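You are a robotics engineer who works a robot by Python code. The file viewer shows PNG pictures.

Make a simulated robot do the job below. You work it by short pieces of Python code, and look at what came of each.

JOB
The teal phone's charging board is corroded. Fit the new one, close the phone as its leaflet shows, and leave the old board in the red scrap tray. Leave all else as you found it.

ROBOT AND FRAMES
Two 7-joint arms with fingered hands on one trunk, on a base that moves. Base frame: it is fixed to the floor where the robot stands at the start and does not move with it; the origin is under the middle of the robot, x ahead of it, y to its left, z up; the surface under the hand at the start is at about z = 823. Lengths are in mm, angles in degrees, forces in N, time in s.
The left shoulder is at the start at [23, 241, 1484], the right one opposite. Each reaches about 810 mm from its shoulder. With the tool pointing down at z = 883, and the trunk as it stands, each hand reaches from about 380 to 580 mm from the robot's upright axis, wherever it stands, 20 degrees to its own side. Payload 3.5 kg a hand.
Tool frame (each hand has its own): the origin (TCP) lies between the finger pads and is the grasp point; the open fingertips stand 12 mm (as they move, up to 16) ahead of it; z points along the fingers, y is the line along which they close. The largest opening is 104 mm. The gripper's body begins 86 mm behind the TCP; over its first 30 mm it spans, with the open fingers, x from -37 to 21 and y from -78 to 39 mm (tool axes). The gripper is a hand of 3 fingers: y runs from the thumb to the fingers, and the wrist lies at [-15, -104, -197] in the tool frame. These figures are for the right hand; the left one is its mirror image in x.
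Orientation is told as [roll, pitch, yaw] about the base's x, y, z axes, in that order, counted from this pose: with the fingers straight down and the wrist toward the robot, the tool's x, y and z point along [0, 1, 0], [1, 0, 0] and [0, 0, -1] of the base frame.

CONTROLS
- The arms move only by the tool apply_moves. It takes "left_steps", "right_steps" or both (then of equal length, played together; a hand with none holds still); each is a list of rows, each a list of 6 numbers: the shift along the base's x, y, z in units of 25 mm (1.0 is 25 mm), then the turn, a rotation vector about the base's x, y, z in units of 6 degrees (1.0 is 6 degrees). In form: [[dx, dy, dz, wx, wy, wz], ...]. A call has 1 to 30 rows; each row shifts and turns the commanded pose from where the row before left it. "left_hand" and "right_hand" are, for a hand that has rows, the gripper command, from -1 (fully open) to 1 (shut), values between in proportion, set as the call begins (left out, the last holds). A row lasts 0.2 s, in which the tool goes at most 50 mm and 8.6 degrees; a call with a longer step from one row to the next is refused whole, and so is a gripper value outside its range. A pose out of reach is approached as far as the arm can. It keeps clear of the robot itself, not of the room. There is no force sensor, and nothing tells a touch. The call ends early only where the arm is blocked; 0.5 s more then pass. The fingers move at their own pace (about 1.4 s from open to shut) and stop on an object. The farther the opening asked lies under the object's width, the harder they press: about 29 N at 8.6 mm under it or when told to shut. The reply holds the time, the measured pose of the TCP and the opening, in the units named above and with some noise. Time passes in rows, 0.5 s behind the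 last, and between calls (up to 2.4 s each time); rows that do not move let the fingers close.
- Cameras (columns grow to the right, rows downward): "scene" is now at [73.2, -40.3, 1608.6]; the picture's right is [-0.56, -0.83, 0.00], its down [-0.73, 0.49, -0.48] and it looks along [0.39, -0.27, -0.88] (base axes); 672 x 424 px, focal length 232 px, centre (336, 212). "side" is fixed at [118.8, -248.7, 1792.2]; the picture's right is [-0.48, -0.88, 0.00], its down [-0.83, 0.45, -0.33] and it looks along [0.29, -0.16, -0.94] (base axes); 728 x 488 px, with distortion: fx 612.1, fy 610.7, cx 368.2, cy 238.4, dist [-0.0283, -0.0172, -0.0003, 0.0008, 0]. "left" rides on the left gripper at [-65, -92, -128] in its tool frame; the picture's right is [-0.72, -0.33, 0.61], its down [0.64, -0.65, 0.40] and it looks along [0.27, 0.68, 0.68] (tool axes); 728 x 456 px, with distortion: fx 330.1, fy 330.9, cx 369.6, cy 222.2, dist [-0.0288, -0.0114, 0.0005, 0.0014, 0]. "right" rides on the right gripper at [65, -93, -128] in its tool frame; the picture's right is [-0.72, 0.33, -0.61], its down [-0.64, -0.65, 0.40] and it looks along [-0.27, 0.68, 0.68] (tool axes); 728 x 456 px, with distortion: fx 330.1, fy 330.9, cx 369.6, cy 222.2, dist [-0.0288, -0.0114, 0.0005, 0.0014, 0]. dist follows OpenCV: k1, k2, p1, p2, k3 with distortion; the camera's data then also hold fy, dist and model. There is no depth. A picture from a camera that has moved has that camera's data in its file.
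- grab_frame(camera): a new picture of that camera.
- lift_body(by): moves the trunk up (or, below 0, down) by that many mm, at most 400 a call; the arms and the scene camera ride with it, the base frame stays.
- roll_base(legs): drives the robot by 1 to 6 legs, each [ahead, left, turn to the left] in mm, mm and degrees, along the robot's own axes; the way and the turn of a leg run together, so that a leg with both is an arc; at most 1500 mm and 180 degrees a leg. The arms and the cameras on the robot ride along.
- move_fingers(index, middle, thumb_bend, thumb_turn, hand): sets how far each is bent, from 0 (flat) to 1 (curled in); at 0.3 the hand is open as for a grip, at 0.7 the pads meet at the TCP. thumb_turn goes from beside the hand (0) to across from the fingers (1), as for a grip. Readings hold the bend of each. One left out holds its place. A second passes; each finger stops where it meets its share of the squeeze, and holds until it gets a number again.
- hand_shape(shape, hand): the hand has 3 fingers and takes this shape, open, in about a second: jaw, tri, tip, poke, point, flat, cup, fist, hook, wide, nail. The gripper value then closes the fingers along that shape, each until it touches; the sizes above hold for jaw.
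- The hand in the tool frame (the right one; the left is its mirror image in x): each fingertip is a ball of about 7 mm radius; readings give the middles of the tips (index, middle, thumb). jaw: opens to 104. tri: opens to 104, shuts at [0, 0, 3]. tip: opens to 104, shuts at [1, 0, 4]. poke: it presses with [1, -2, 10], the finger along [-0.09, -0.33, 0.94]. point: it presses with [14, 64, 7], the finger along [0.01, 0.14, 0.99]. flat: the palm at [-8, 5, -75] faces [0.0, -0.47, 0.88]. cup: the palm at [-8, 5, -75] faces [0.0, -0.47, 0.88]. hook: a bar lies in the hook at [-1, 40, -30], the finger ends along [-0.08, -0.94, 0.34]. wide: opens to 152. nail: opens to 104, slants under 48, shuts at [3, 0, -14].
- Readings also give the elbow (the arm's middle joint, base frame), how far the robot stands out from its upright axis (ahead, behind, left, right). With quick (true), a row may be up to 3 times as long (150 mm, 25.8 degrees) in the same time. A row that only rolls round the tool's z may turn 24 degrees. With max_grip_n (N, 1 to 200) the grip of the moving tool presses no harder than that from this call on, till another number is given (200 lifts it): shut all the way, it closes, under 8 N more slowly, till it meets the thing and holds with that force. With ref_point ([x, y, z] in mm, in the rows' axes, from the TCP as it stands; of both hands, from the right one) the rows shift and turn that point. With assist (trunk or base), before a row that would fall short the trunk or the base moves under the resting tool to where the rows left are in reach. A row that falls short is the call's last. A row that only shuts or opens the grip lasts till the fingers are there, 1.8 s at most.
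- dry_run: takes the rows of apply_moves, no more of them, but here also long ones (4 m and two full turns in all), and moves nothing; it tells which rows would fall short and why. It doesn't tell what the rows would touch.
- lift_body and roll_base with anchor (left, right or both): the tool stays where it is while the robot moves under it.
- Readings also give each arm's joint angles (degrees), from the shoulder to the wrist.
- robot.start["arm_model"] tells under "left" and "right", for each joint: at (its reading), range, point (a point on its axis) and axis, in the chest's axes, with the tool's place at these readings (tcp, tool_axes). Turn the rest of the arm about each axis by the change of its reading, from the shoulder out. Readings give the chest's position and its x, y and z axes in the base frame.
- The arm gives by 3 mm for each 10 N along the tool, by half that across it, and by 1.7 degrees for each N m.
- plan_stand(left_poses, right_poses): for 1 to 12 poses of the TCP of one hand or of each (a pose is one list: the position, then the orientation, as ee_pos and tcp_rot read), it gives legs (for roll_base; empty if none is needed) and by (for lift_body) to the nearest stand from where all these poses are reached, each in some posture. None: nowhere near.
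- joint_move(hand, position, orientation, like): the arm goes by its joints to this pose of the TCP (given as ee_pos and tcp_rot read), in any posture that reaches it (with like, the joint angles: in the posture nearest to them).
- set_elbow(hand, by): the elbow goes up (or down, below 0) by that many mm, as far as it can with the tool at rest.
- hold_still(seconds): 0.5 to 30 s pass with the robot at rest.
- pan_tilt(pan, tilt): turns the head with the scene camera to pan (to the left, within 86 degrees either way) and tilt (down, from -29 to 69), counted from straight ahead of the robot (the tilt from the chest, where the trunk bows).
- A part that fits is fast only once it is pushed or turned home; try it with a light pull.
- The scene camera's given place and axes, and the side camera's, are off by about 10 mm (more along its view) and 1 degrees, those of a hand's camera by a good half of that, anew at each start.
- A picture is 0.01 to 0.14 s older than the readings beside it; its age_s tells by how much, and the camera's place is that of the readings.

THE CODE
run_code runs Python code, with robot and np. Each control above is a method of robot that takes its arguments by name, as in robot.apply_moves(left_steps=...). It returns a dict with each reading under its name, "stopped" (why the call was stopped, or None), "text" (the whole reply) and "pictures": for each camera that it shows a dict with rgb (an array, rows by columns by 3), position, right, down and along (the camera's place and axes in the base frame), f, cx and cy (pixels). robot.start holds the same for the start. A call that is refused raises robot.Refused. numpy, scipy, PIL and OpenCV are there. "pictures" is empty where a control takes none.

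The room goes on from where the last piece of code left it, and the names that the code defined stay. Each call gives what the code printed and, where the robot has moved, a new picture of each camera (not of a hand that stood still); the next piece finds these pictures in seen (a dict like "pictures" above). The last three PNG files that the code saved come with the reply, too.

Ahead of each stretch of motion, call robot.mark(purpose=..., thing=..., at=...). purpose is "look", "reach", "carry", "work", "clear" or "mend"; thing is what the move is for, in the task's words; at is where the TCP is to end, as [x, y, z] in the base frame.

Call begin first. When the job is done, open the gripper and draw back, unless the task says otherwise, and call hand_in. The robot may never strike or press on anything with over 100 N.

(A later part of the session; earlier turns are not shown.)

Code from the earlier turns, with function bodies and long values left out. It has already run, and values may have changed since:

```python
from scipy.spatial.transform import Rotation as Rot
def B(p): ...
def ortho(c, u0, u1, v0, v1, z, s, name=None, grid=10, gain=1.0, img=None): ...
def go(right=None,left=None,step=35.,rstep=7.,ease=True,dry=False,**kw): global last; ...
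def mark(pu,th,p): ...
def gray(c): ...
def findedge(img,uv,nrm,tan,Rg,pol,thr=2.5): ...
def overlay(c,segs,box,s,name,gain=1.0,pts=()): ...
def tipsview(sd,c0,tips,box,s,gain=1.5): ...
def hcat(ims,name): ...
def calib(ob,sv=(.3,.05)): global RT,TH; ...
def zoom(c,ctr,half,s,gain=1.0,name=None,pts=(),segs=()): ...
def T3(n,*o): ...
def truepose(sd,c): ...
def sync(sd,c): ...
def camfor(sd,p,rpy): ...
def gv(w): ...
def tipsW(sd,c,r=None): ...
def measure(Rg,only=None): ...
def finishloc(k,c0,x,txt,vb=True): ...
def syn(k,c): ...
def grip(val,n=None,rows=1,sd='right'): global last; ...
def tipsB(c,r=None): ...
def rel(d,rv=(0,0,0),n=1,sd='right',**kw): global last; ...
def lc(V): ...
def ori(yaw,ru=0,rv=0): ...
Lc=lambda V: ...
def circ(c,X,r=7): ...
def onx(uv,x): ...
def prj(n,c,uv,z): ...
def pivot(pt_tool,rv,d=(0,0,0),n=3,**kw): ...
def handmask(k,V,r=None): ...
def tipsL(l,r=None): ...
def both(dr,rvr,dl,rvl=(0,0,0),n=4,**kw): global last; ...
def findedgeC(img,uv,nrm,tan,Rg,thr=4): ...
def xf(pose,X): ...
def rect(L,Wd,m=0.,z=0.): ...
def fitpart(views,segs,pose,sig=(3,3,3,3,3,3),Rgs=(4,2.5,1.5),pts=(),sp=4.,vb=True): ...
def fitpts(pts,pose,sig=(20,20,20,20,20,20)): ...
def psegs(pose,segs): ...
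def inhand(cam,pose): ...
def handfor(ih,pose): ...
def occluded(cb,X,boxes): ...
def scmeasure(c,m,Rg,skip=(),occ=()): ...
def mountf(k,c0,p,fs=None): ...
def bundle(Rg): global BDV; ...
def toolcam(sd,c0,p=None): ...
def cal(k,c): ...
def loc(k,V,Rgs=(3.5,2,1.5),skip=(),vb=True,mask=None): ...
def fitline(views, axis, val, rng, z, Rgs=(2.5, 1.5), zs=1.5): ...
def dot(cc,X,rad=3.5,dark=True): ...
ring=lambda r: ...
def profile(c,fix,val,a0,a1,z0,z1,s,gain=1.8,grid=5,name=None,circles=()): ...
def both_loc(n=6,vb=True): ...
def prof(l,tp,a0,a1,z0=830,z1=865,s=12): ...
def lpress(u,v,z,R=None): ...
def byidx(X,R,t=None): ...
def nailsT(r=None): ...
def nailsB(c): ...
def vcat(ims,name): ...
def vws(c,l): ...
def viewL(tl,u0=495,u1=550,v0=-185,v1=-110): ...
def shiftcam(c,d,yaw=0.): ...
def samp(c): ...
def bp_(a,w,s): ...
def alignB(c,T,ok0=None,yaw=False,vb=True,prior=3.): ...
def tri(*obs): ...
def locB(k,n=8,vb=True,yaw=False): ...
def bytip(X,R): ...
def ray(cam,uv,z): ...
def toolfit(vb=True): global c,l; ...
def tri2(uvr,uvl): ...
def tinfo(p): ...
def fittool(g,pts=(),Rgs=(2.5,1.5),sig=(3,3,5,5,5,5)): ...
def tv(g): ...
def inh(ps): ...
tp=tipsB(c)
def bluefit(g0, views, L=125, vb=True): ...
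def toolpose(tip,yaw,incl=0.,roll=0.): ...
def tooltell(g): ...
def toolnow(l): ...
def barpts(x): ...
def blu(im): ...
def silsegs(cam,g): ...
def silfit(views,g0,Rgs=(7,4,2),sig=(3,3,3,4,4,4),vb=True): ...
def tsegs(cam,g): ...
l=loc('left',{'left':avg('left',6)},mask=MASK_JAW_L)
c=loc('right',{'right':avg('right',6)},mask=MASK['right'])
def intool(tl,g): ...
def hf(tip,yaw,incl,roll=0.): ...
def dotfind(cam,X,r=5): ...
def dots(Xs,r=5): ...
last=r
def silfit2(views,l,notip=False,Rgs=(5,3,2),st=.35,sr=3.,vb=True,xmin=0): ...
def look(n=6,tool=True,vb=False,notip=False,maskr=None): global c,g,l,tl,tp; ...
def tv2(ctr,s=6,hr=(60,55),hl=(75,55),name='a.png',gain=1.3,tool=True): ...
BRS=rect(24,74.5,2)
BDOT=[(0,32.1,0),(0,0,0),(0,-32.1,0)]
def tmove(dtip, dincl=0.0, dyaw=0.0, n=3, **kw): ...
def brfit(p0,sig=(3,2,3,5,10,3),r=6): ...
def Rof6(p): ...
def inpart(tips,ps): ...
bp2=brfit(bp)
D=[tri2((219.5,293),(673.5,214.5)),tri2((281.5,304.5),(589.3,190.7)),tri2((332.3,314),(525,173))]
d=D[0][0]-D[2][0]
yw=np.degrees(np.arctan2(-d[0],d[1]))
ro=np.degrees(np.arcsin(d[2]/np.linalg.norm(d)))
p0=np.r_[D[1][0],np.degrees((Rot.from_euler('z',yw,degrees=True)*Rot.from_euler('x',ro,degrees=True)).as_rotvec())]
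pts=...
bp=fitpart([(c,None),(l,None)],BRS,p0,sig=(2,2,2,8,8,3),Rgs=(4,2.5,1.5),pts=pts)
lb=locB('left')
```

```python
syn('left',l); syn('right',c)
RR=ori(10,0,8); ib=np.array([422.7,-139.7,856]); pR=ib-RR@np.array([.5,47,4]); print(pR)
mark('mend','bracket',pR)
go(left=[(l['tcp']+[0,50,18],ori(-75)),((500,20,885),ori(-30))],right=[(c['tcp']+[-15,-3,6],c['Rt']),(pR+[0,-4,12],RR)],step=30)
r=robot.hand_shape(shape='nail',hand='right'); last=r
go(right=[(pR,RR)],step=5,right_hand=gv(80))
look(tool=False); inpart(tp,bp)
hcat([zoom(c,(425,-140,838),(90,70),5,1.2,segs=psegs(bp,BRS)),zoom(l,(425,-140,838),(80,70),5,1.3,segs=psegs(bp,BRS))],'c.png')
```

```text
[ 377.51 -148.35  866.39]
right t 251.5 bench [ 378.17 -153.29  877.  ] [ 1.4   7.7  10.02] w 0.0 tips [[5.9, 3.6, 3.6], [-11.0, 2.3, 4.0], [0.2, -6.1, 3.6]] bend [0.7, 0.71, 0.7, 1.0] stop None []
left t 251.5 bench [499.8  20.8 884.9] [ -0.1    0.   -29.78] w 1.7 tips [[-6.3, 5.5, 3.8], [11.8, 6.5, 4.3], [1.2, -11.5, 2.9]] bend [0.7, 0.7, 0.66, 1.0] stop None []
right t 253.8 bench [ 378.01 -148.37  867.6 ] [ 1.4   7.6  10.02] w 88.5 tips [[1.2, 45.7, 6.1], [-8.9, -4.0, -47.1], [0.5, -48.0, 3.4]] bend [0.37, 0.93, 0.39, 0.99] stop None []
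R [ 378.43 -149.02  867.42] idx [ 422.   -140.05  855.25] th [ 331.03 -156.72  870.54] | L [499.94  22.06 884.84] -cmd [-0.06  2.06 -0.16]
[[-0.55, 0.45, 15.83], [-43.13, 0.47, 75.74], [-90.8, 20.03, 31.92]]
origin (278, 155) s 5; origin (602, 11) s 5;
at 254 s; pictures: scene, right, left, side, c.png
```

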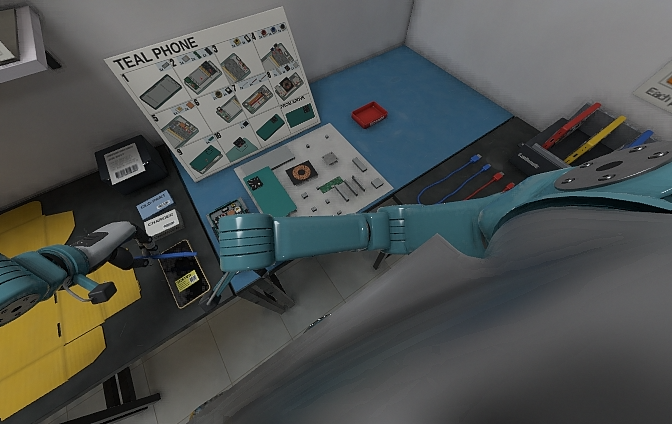

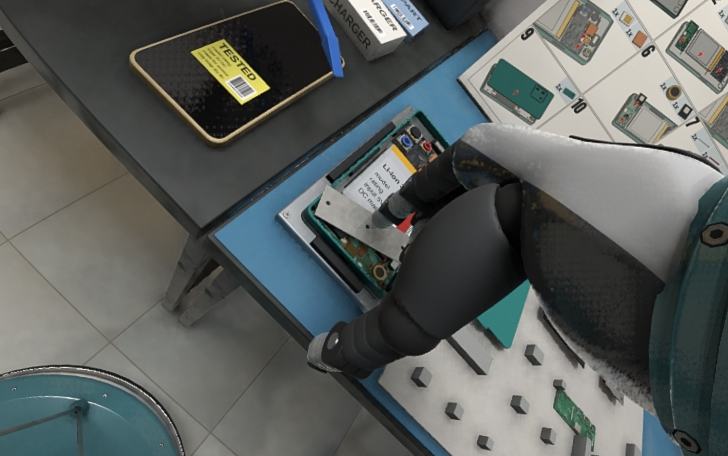

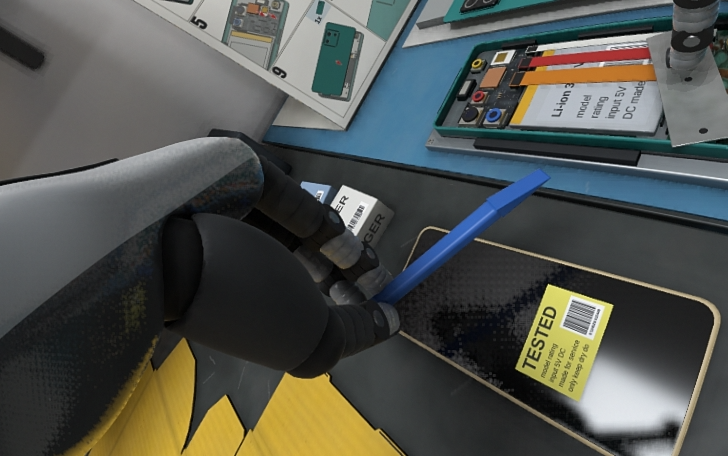

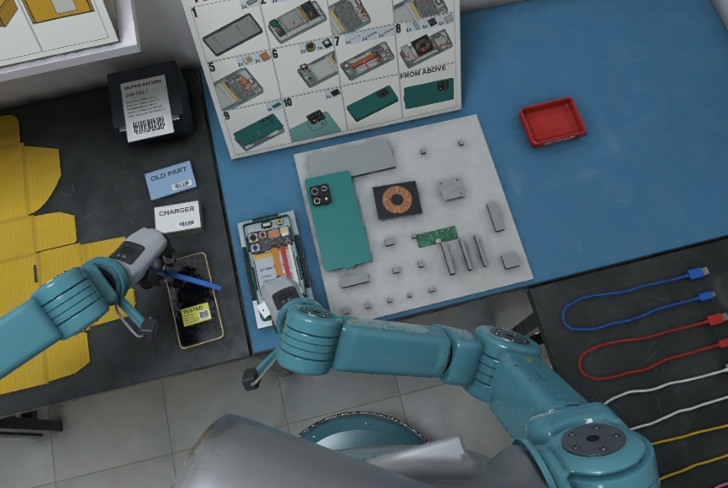

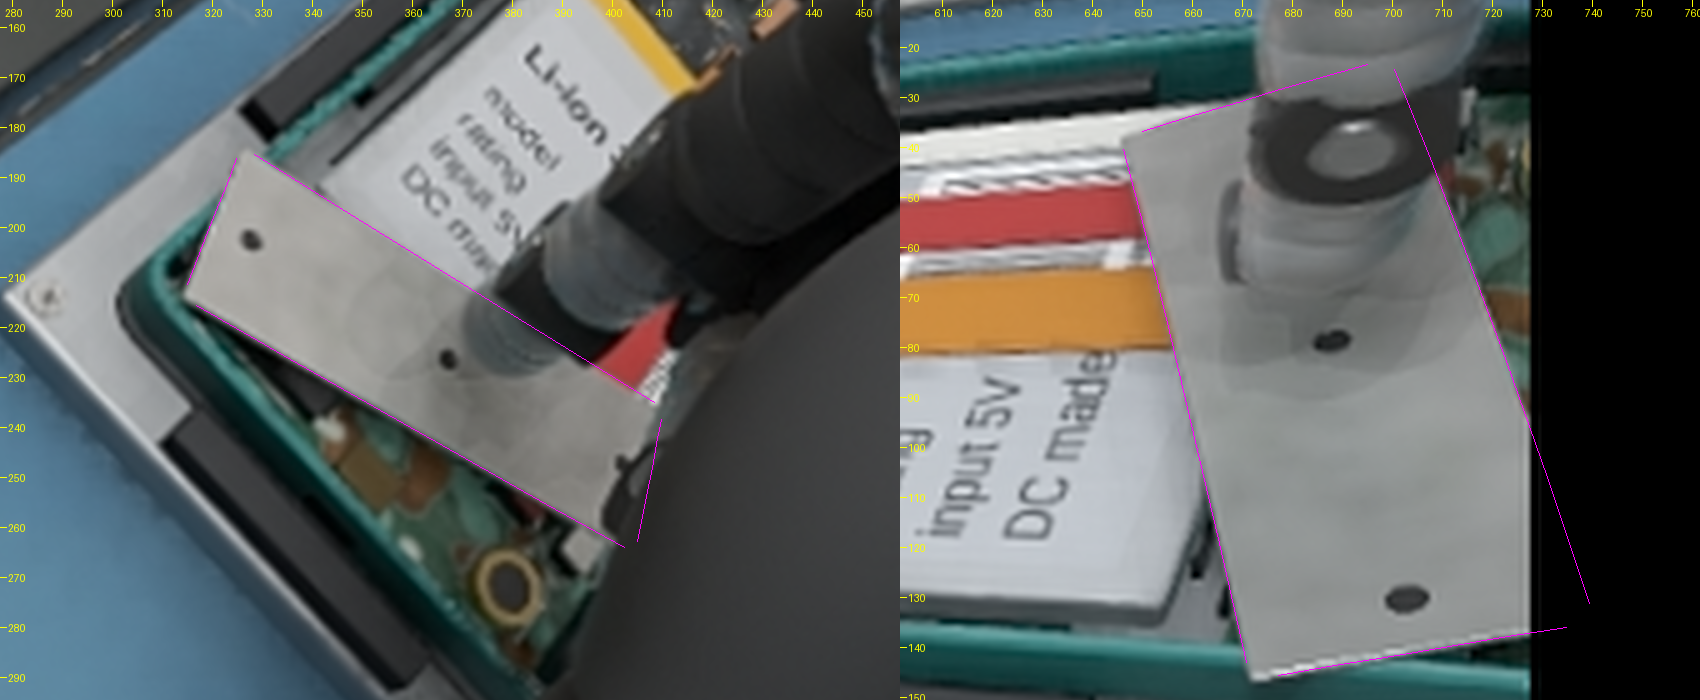

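```python
look(tool=False); dz=845.6-tp[0][2]; print(dz)
rel((422.5-tp[0][0],-139.5-tp[0][1],dz),n=3)
look(tool=False); bp=brfit(bp,r=4); inpart(tp,bp)
rel((12,1.5,-.3),n=3)
look(tool=False); inpart(tp,bp)
hcat([zoom(c,(432,-140,838),(90,70),5,1.2,segs=psegs(bp,BRS)),zoom(l,(440,-140,838),(80,70),5,1.3,segs=psegs(bp,BRS))],'c.png')
```

```text
R [ 378.45 -149.13  867.39] idx [ 422.02 -140.16  855.21] th [ 331.05 -156.83  870.51] | L [499.91  22.05 884.84] -cmd [-0.09  2.05 -0.16]
-9.609313228661449
right t 255.3 bench [ 378.88 -146.17  857.7 ] [1.3  7.6  9.92] w 79.8 tips [[0.9, 48.1, 3.6], [-9.2, -4.0, -48.2], [-0.1, -47.6, 3.6]] bend [0.39, 0.93, 0.39, 0.99] stop None []
R [ 377.97 -147.14  857.47] idx [ 424.3  -138.05  847.55] th [ 331.03 -155.37  860.2 ] | L [499.78  22.05 884.88] -cmd [-0.22  2.05 -0.12]
pose [ 422.94 -139.95  839.7     1.1    -6.38   22.57] n [13, 17] med 0.36 sd [0.12 0.22 0.28 0.37 1.47 0.09]
[[2.86, 1.21, 7.58], [-36.53, -0.06, 70.4], [-87.91, 21.0, 30.6]]
right t 256.4 bench [ 390.25 -146.16  855.  ] [1.4  7.4  9.92] w 80.3 tips [[0.1, 45.6, 3.9], [-9.2, -4.0, -48.2], [0.4, -47.7, 3.9]] bend [0.4, 0.93, 0.39, 0.99] stop None []
R [ 390.19 -145.86  857.59] idx [ 434.19 -137.97  847.79] th [ 343.02 -153.62  859.95] | L [499.73  22.03 884.81] -cmd [-0.27  2.03 -0.19]
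[[11.99, -2.52, 6.78], [-24.93, -3.61, 69.2], [-76.26, 18.01, 29.02]]
origin (285, 158) s 5; origin (566, 11) s 5;
at 257 s; pictures: scene, right, side, c.png
```

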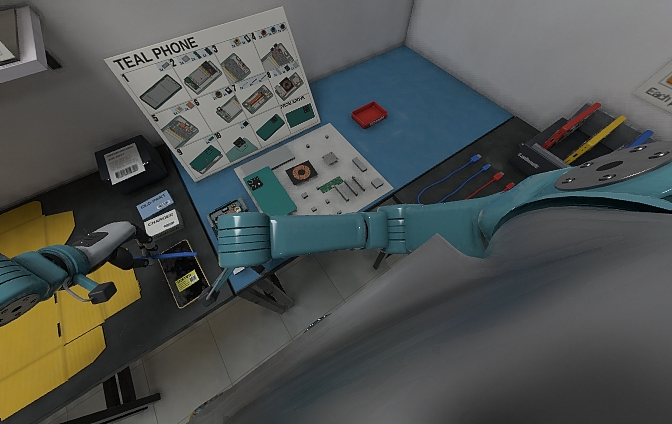

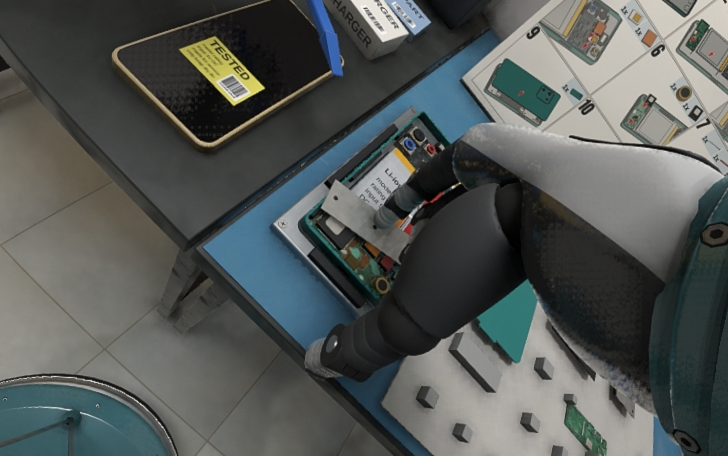

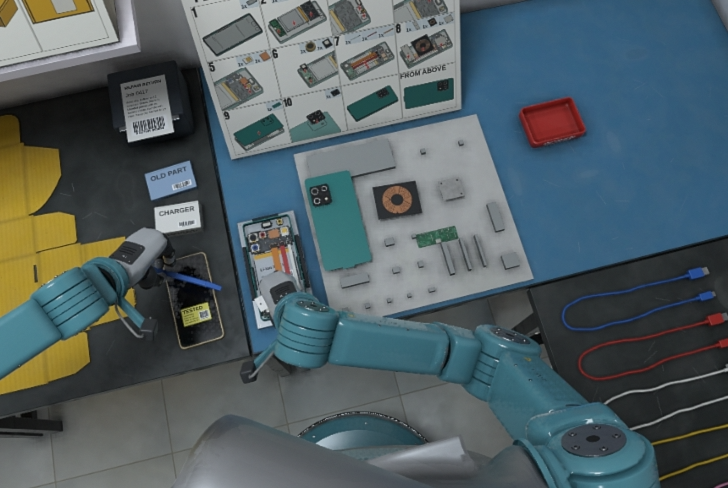

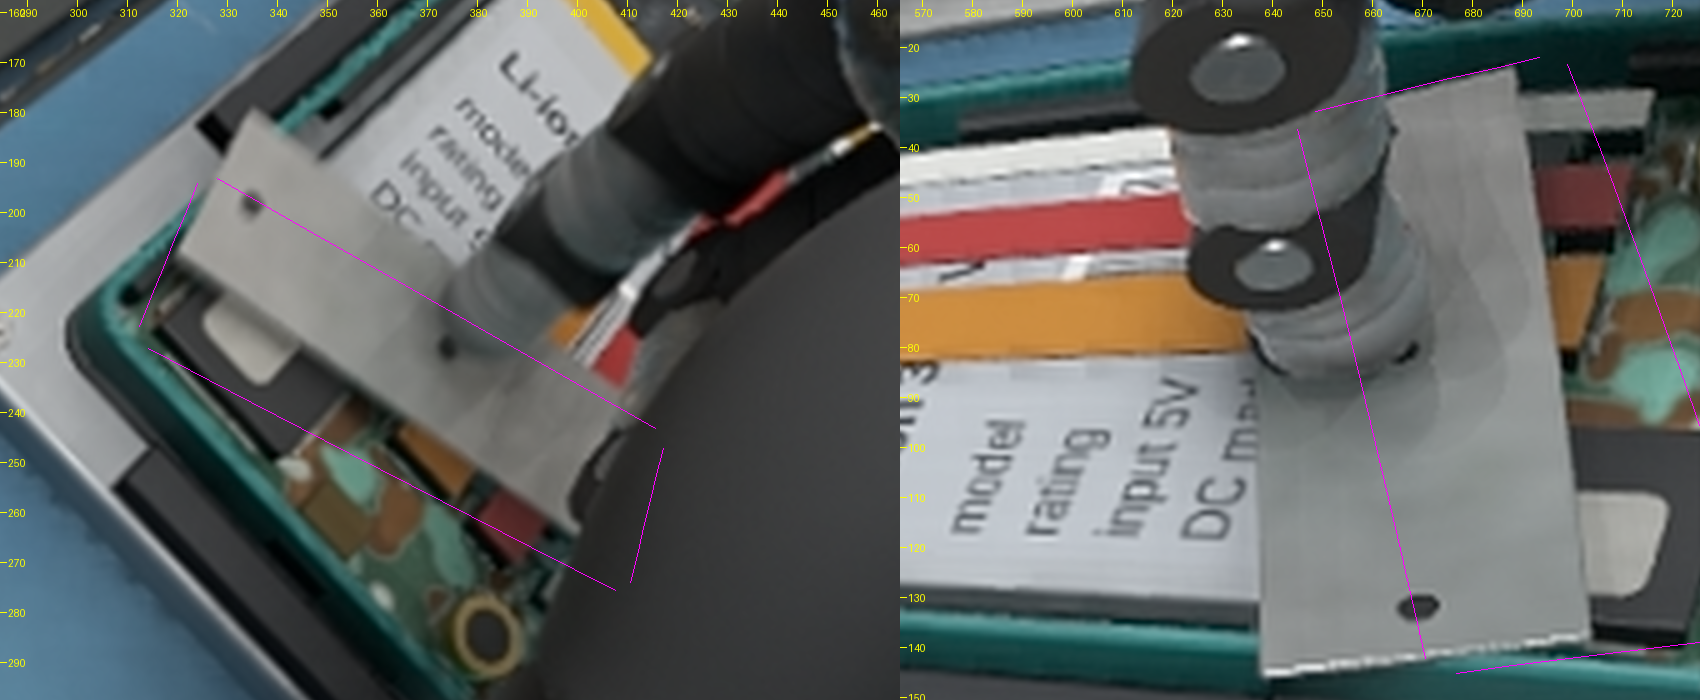

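```python
rel((19,0.5,-.5),n=4)
look(tool=False)
hcat([zoom(c,(450,-140,838),(90,70),5,1.2),zoom(l,(450,-140,838),(80,70),5,1.3)],'c.png')
```

```text
right t 257.9 bench [ 408.75 -145.72  856.  ] [1.3  7.7  9.92] w 83.1 tips [[0.7, 46.8, 4.1], [-9.2, -4.0, -48.2], [0.4, -47.7, 3.9]] bend [0.38, 0.93, 0.39, 0.99] stop None []
R [ 408.51 -145.62  857.03] idx [ 453.5  -136.97  846.62] th [ 361.35 -153.36  859.65] | L [499.79  22.07 884.9 ] -cmd [-0.21  2.07 -0.1 ]
origin (286, 158) s 5; origin (544, 12) s 5;
at 258 s; pictures: scene, right, side, c.png
```

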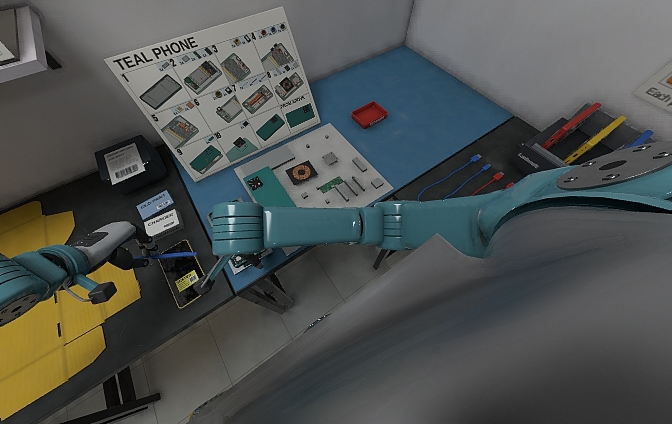

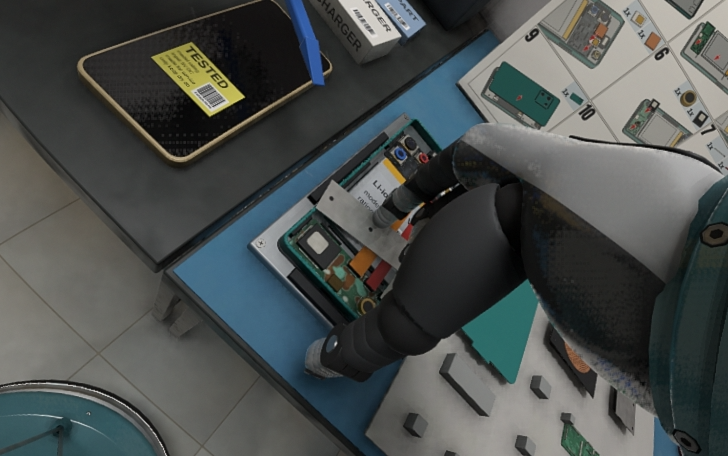

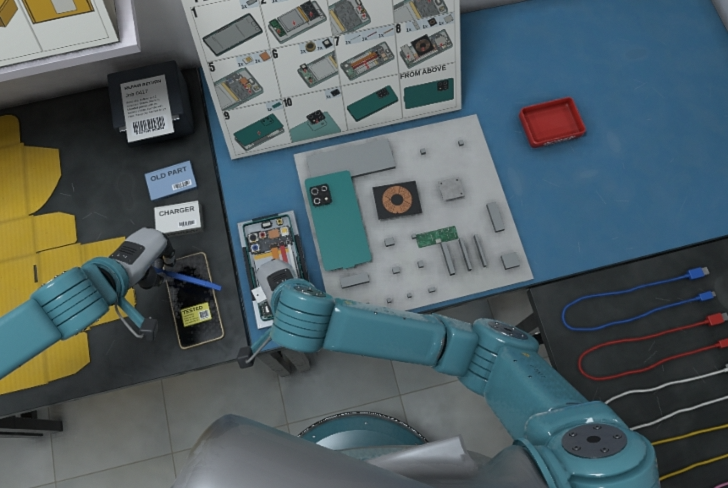

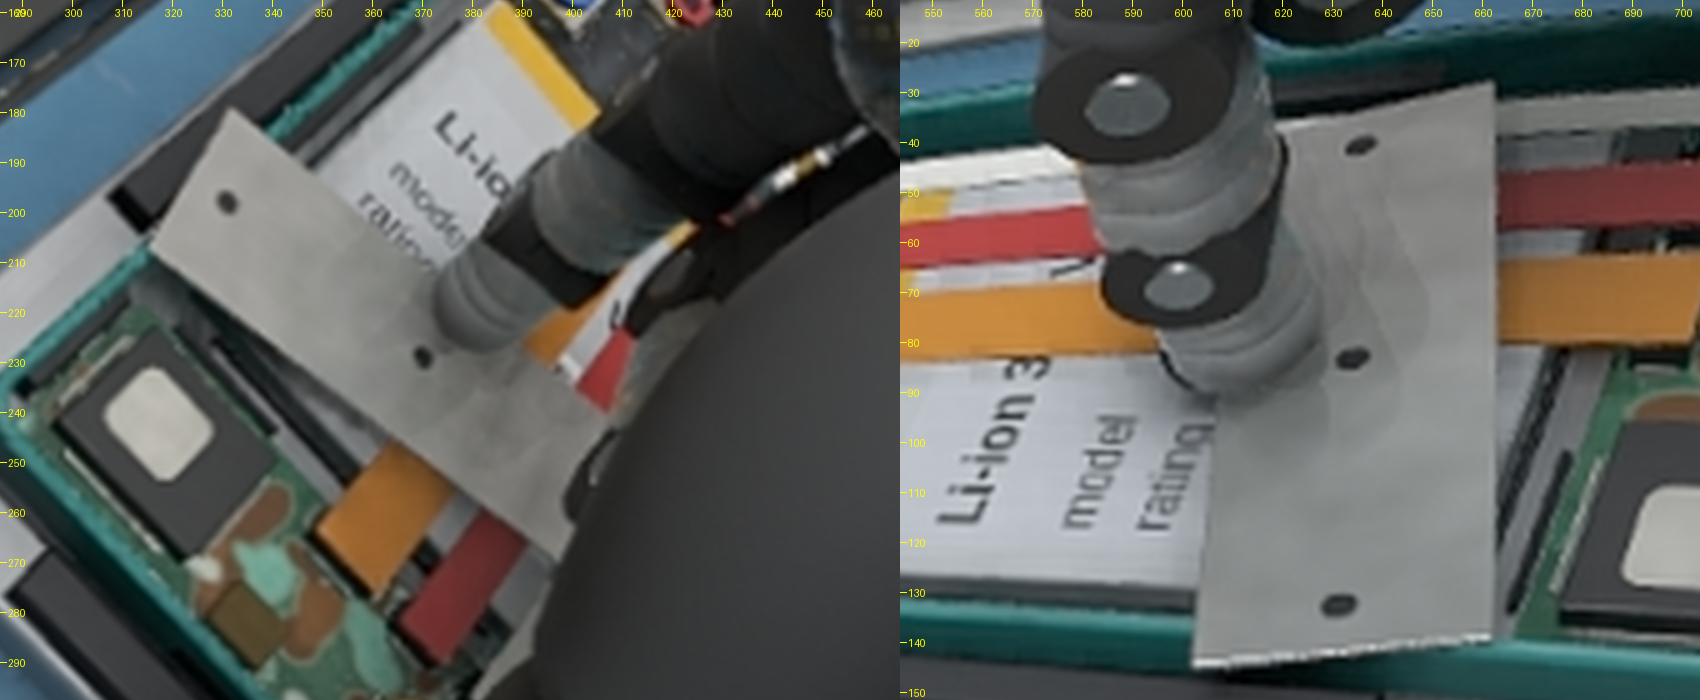

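```python
def brfrom(qr,ql):
    D=[tri2(a,b)[0] for a,b in zip(qr,ql)]; d=D[0]-D[1]; yw=np.degrees(np.arctan2(-d[0],d[1])); ro=np.degrees(np.arcsin(d[2]/np.linalg.norm(d)))
    p0=np.r_[D[1],np.degrees((Rot.from_euler('z',yw,degrees=True)*Rot.from_euler('x',ro,degrees=True)).as_rotvec())]
    pts=[(cam,X,np.array(q)) for cam,qs in((c,qr),(l,ql)) for X,q in zip(BDOT,qs)]
    return fitpart([(c,c['mask']),(l,None)],BRS,p0,sig=(2,2,2,8,3,3),Rgs=(4,2.5,1.5),pts=pts)
bp=brfrom([(330.7,198),(370,229)],[(631,132.5),(633.7,83),(635.5,40.7)]); inpart(tp,bp)
print(xf(bp,[(12,37.25,0),(-12,37.25,0),(12,-37.25,0),(-12,-37.25,0)]))
```

```text
pose [ 444.4  -136.88  840.08    2.      0.22   13.82] n [25, 40] med 0.13 sd [0.04 0.07 0.09 0.12 0.39 0.08]
[[8.82, -2.03, 6.61], [-35.06, -7.99, 65.37], [-84.57, 4.52, 19.45]]
[[ 447.15  -97.86  841.4 ]
 [ 423.85 -103.6   841.39]
 [ 464.94 -170.16  838.78]
 [ 441.64 -175.9   838.77]]
at 258 s; pictures: none, as the robot has not moved
```

```python
rel((8.5,0,-.9),n=3)
look(tool=False)
p0=bp+np.r_[6,0,0,0,0,0]; bp=brfit(p0,sig=(4,2,2,3,2,4),r=7); inpart(tp,bp)
hcat([zoom(c,(450,-140,838),(90,70),5,1.2,segs=psegs(bp,BRS)),zoom(l,(450,-140,838),(80,70),5,1.3,segs=psegs(bp,BRS))],'c.png')
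```

```text
right t 258.8 bench [ 418.76 -144.83  856.4 ] [1.3  7.8  9.92] w 79.4 tips [[-0.4, 47.3, 4.1], [-9.2, -4.0, -48.2], [0.4, -47.7, 3.9]] bend [0.39, 0.93, 0.39, 0.99] stop None []
R [ 417.7  -145.15  856.68] idx [ 463.36 -137.54  846.12] th [ 370.54 -152.86  859.37] | L [499.96  22.12 884.89] -cmd [-0.04  2.12 -0.11]
pose [ 449.51 -136.79  841.85   -1.03   -1.16   14.03] n [13, 11] med 0.40 sd [0.1  0.2  0.25 0.36 1.2  0.15]
[[13.32, -4.16, 3.94], [-29.88, -12.05, 63.23], [-80.19, 3.18, 19.03]]
origin (279, 167) s 5; origin (544, 12) s 5;
at 259 s; pictures: scene, right, side, c.png
```

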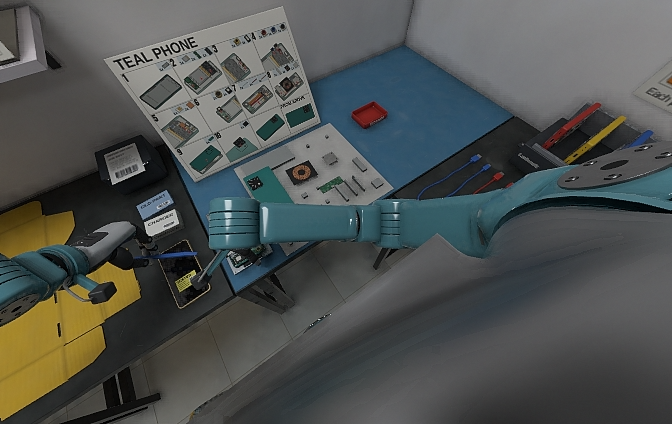

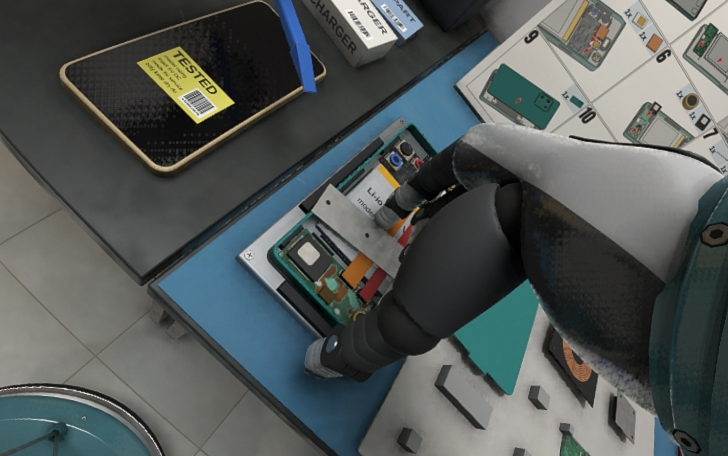

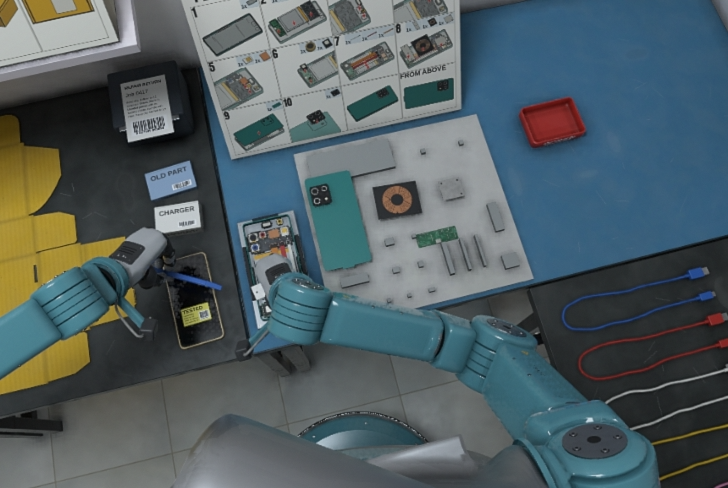

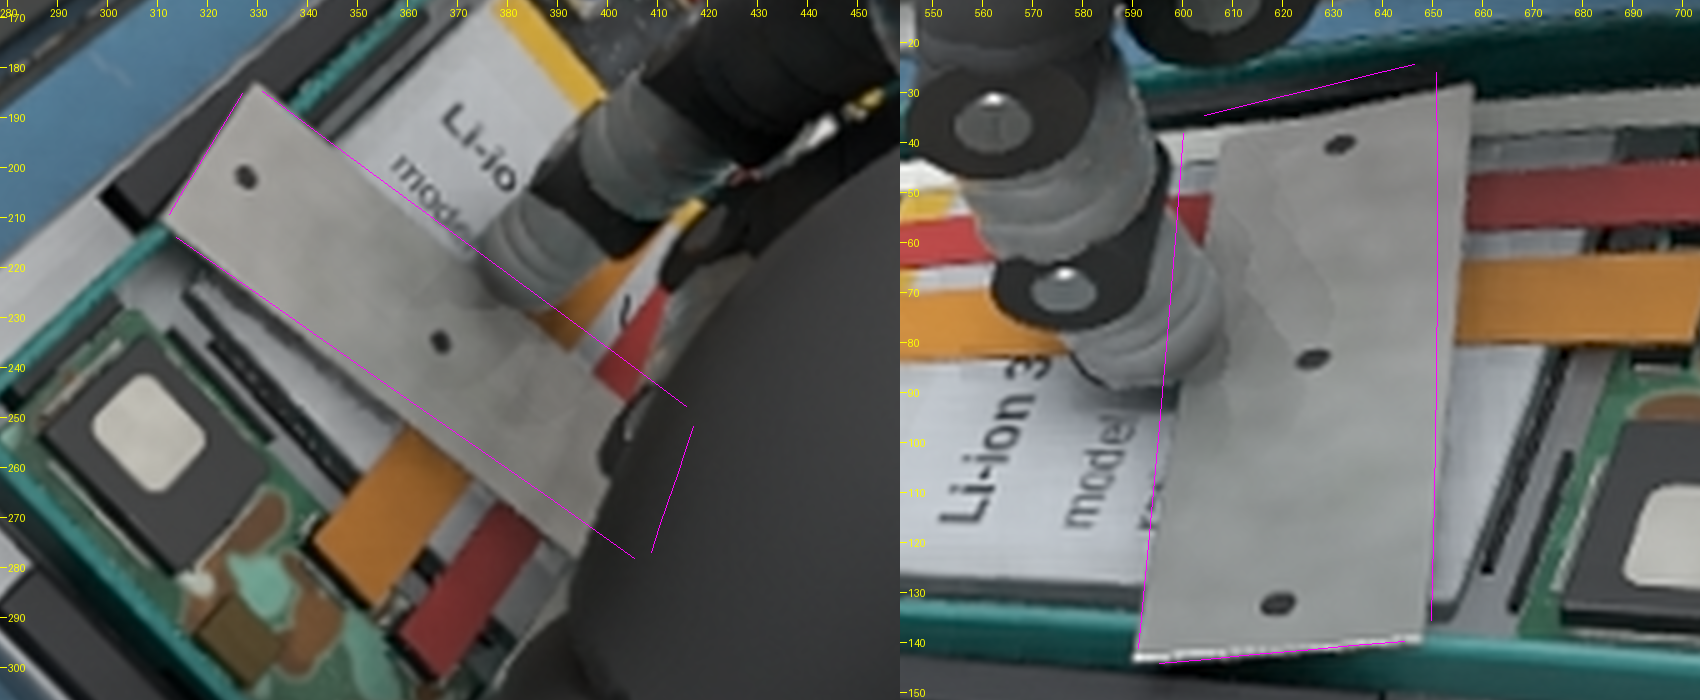

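```python
bp=brfrom([(327.5,202),(366.5,235)],[(619,132.3),(626,83),(631.3,40.3)])
syn('right',c)
Rr=ori(bp[5],2,0); 
pr=xf(bp,[(0,0,0)])[0]+[0,0,6.8]-Rr@np.array([2.6,-.9,-14.4]); print(pr)
mark('reach','bracket',pr)
go(right=[(c['tcp']+[1,0,10],c['Rt']),(pr+[-8,-2,34],ori(bp[5],2,3))],step=16,right_hand=gv(34),max_grip_n=10)
go(right=[(pr+[0,0,8],Rr)],step=10)
look(tool=False); bp=brfit(bp,r=4); inpart(tp,bp)
hcat([zoom(c,(448,-140,838),(90,70),5,1.2,segs=psegs(bp,BRS)),zoom(l,(448,-140,845),(100,70),5,1.3,segs=psegs(bp,BRS))],'c.png')
```

```text
pose [ 448.32 -137.1   839.86    1.77   -0.6    10.99] n [28, 48] med 0.14 sd [0.04 0.07 0.09 0.12 0.35 0.08]
[ 449.7  -138.98  832.19]
right t 260.1 bench [ 442.79 -140.65  863.9 ] [ 2.5   2.6  11.22] w 35.2 tips [[1.7, 23.5, -13.8], [-9.2, -4.0, -48.2], [0.9, -26.0, -15.1]] bend [0.7, 0.94, 0.46, 1.0] stop None []
right t 261.3 bench [ 450.47 -138.    839.3 ] [ 2.3  -0.3  11.32] w 33.1 tips [[1.7, 23.8, -13.6], [-9.1, -4.3, -47.2], [2.0, -25.1, -13.1]] bend [0.69, 0.93, 0.49, 1.0] stop None []
R [ 450.26 -139.54  839.33] idx [ 473.29 -133.77  853.13] th [ 425.28 -143.01  852.36] | L [500.07  22.2  884.74] -cmd [ 0.07  2.2  -0.26]
pose [ 448.55 -137.67  839.35    2.45    0.01   11.18] n [15, 17] med 0.08 sd [0.08 0.17 0.24 0.27 1.12 0.14]
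[[25.09, -0.38, 13.71], [-3.05, -11.13, 47.29], [-23.81, -0.17, 13.12]]
origin (271, 206) s 5; origin (528, 2) s 5;
at 261 s; pictures: scene, right, side, c.png
```

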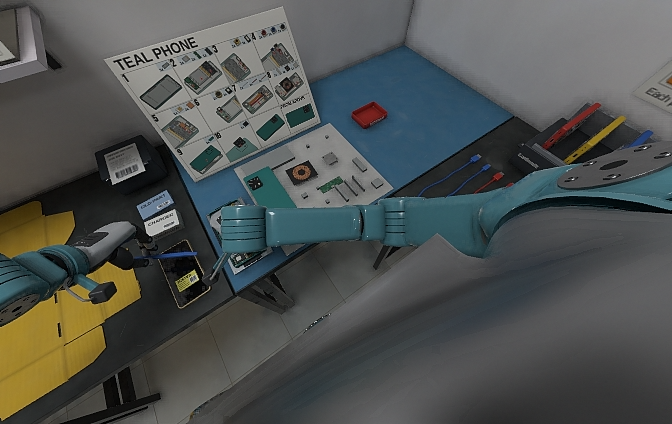

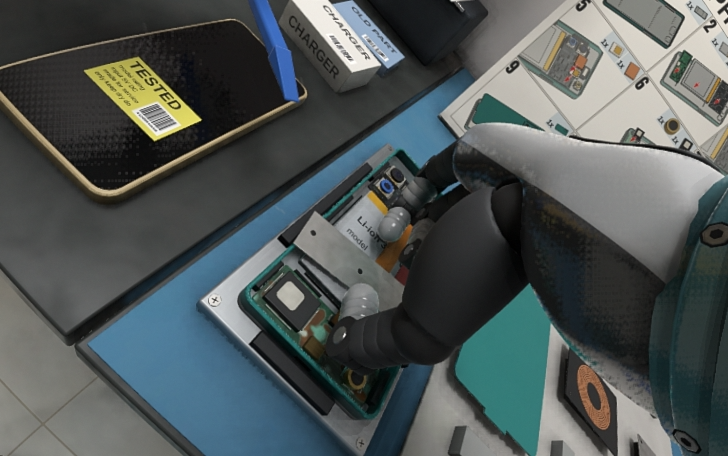

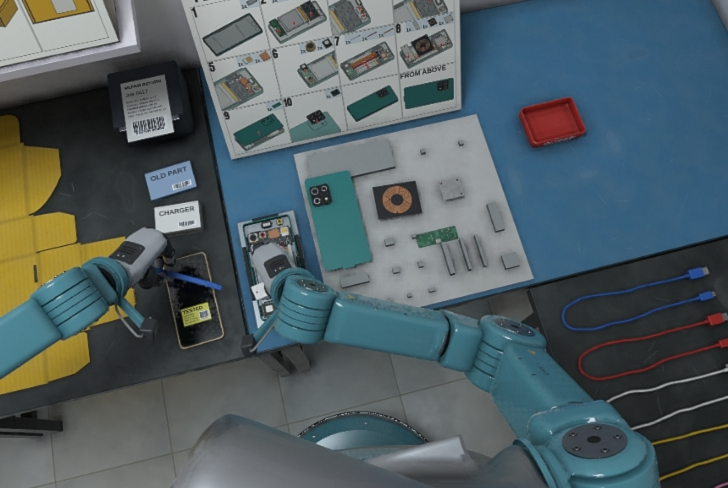

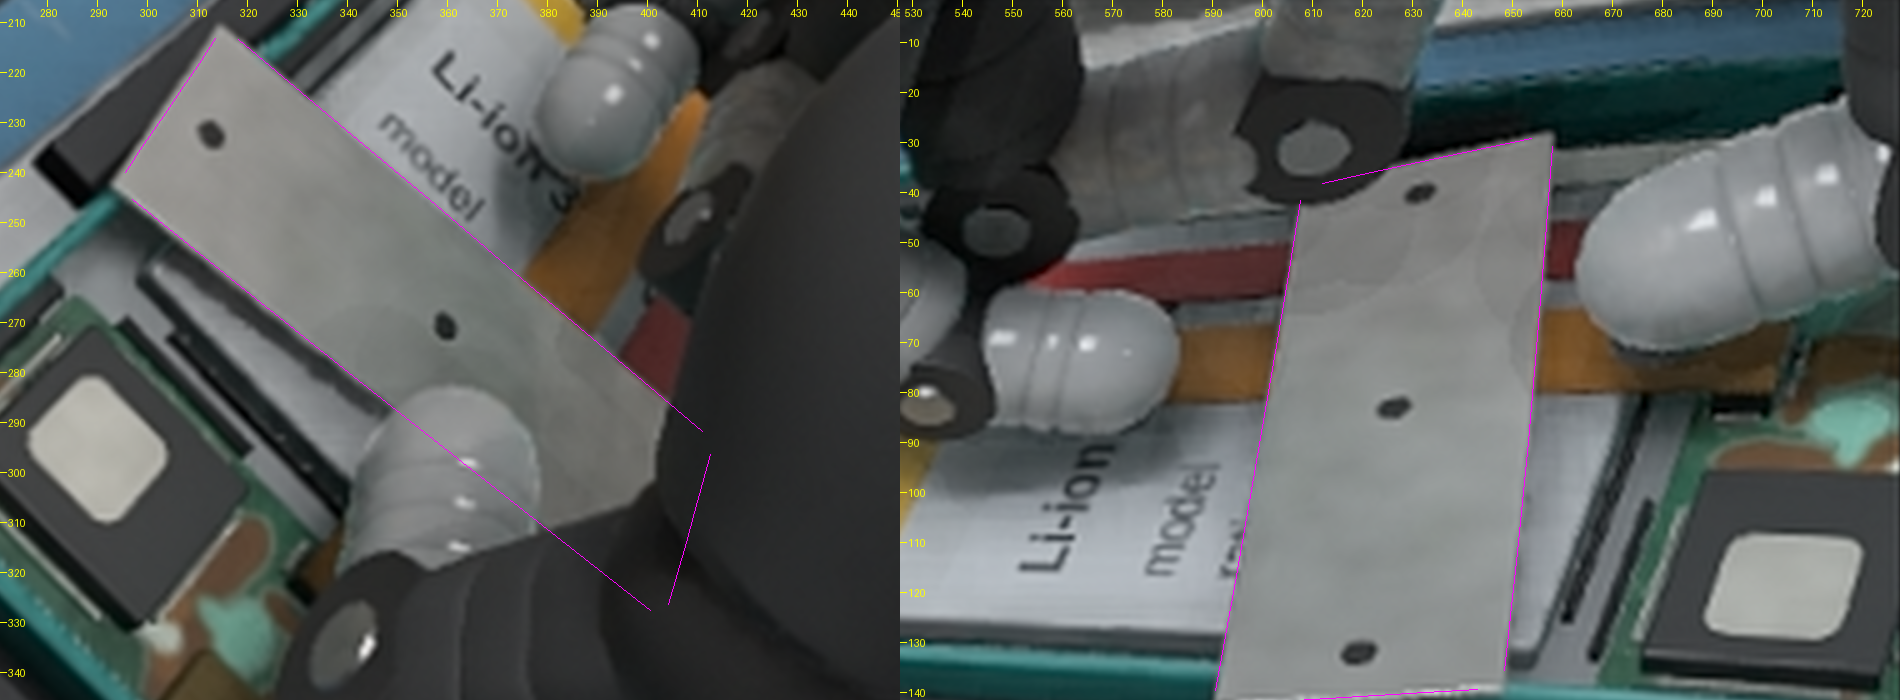

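```python
rel((-1.1,0,-6.9),n=2)
look(tool=False); inpart(tp,bp)
if abs(((tp[0]+tp[2])/2-bp[:3])[2]-6.5)<1.0:
    grip(1,3,1,'right'); r=grip(1,3,2,'right')
    look(tool=False); bp=brfit(bp,r=5); inpart(tp,bp)
hcat([zoom(c,(448,-140,838),(90,70),5,1.2,segs=psegs(bp,BRS)),zoom(l,(448,-140,845),(100,70),5,1.3,segs=psegs(bp,BRS))],'c.png')
```

```text
right t 262.0 bench [ 450.06 -138.83  831.4 ] [ 2.3  -0.3  11.32] w 33.1 tips [[1.7, 23.8, -13.6], [-9.1, -4.3, -47.2], [2.0, -25.1, -13.1]] bend [0.69, 0.93, 0.49, 1.0] stop None []
R [ 449.59 -139.14  832.1 ] idx [ 472.64 -133.35  845.88] th [ 424.63 -142.63  845.15] | L [499.87  22.01 884.79] -cmd [-0.13  2.01 -0.21]
[[24.5, -0.15, 6.44], [-3.61, -10.95, 40.04], [-24.4, 0.02, 5.9]]
right t 263.5 bench [ 449.65 -138.83  831.7 ] [ 2.3  -0.3  11.32] w 17.5 tips [[1.9, 15.6, -12.9], [-9.2, -3.3, -51.9], [1.4, -19.2, -15.0]] bend [0.72, 0.96, 0.5, 1.0] stop None []
right t 264.0 bench [ 449.7  -139.02  831.7 ] [ 2.3  -0.3  11.32] w 17.4 tips [[4.0, 16.0, -13.4], [-8.9, -3.7, -52.9], [1.4, -19.2, -15.0]] bend [0.72, 0.97, 0.5, 1.0] stop None []
R [ 449.31 -139.23  832.5 ] idx [ 464.26 -132.72  846.13] th [ 430.26 -142.23  847.44] | L [499.83  22.   884.83] -cmd [-0.17  2.   -0.17]
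pose [ 447.71 -137.84  839.63    2.55    0.67   10.66] n [15, 17] med 0.07 sd [0.08 0.17 0.25 0.33 1.12 0.16]
[[17.16, 2.27, 6.54], [-2.87, -10.66, 45.86], [-18.02, -0.73, 7.72]]
origin (280, 201) s 5; origin (527, 2) s 5;
at 264 s; pictures: scene, right, side, c.png
```

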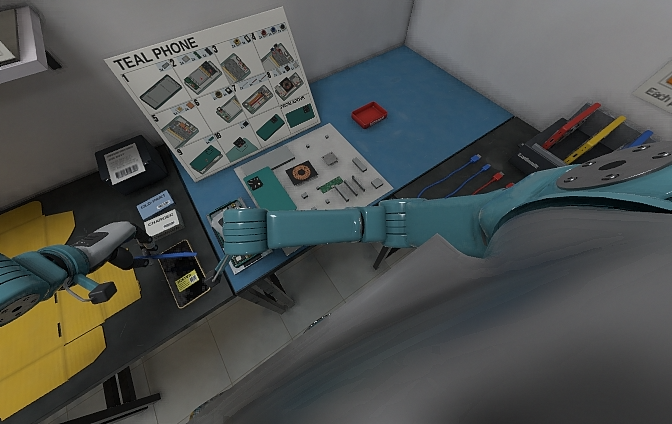

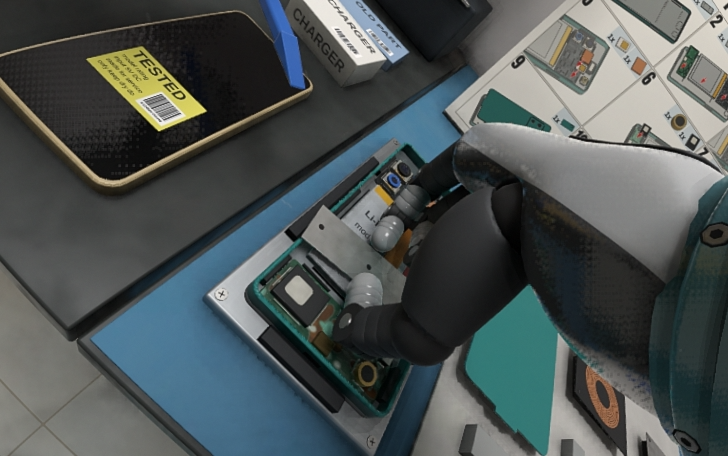

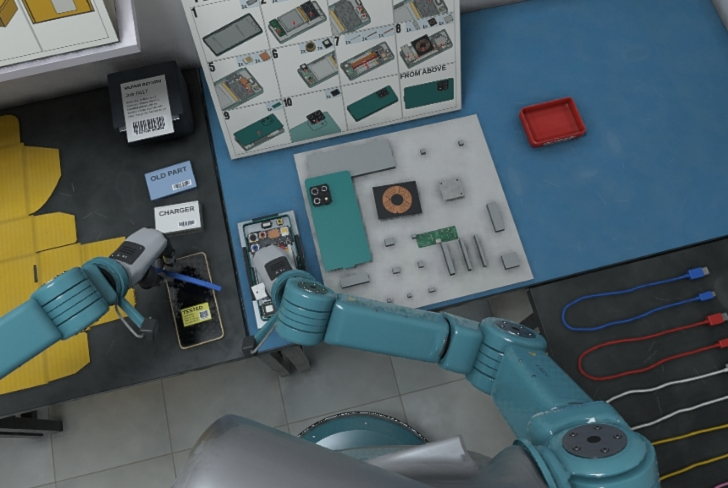

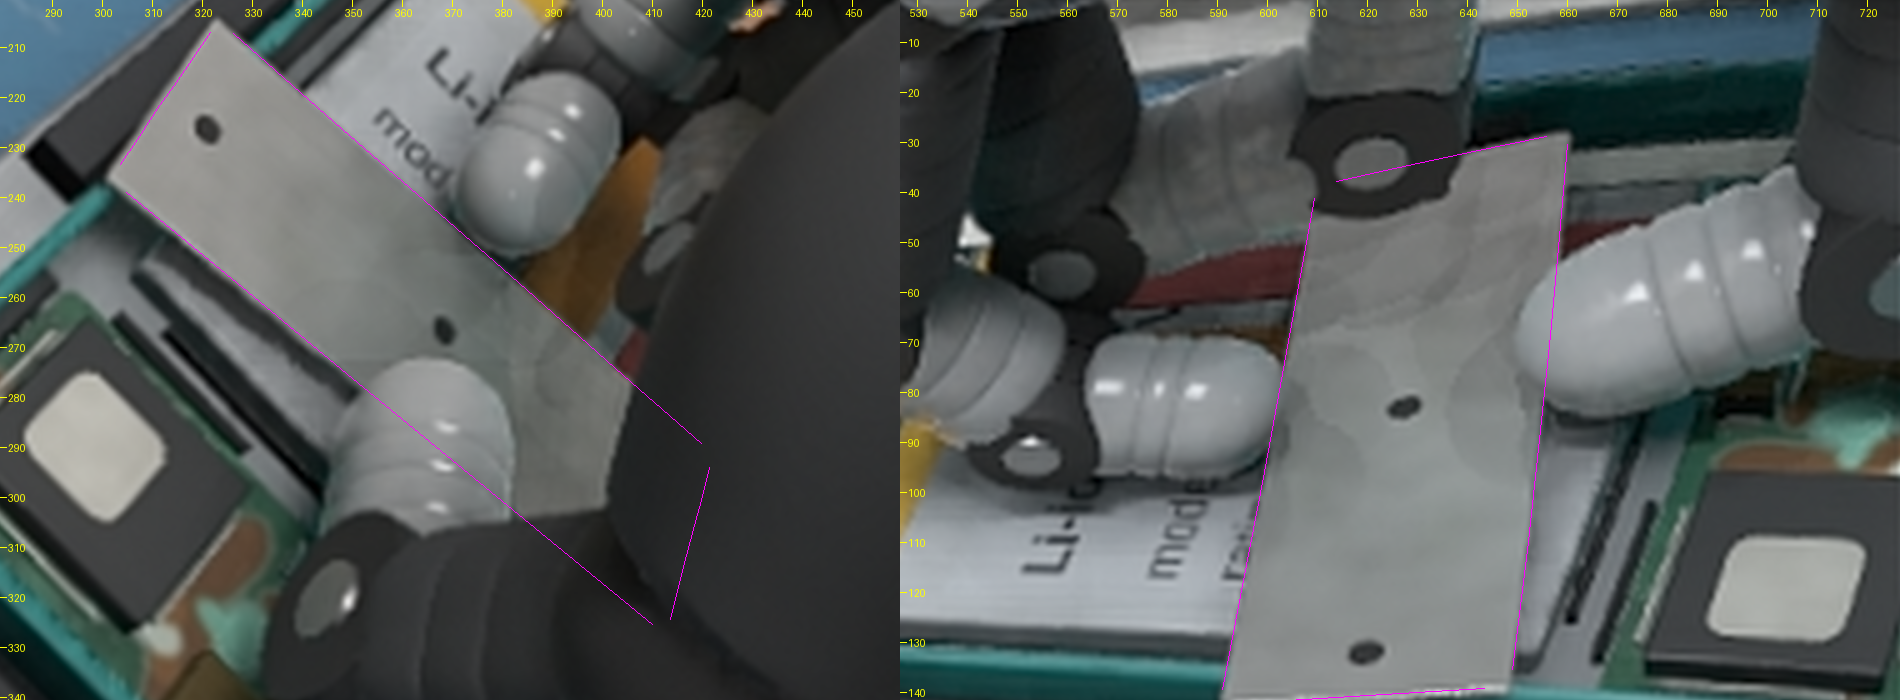

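```python
IHB=inhand(c,bp); syn('right',c)
def partnow(c,IH): return np.r_[c['tcp']+c['Rt']@IH[0],np.degrees(Rot.from_matrix(c['Rt']@IH[1]).as_rotvec())]
mark('carry','bracket',(427,-346,825))
rel((0,0,16),n=2)
look(tool=False); b0=partnow(c,IHB); bp=brfit(b0,r=6); inpart(tp,bp); print(b0)
hcat([zoom(c,bp[:3],(90,70),5,1.2,segs=psegs(bp,BRS)),zoom(l,bp[:3],(100,70),5,1.3,segs=psegs(bp,BRS))],'c.png')
```

```text
right t 264.8 bench [ 449.17 -136.99  849.4 ] [ 2.5  -0.4  11.32] w 17.0 tips [[4.0, 16.0, -13.4], [-8.9, -3.7, -52.9], [1.4, -19.2, -15.0]] bend [0.72, 0.97, 0.5, 1.0] stop None []
R [ 448.65 -137.74  849.82] idx [ 463.57 -131.26  863.49] th [ 429.56 -140.76  864.72] | L [499.98  21.95 884.76] -cmd [-0.02  1.95 -0.24]
pose [ 447.31 -136.33  857.08    0.81    3.1    10.82] n [15, 17] med 0.22 sd [0.08 0.17 0.21 0.27 0.98 0.14]
[[16.57, 2.06, 7.25], [-5.31, -11.91, 45.21], [-18.64, -0.88, 6.7]]
[ 447.03 -136.36  856.94    2.65    0.57   10.64]
origin (279, 196) s 5; origin (524, -9) s 5;
at 265 s; pictures: scene, right, side, c.png
```

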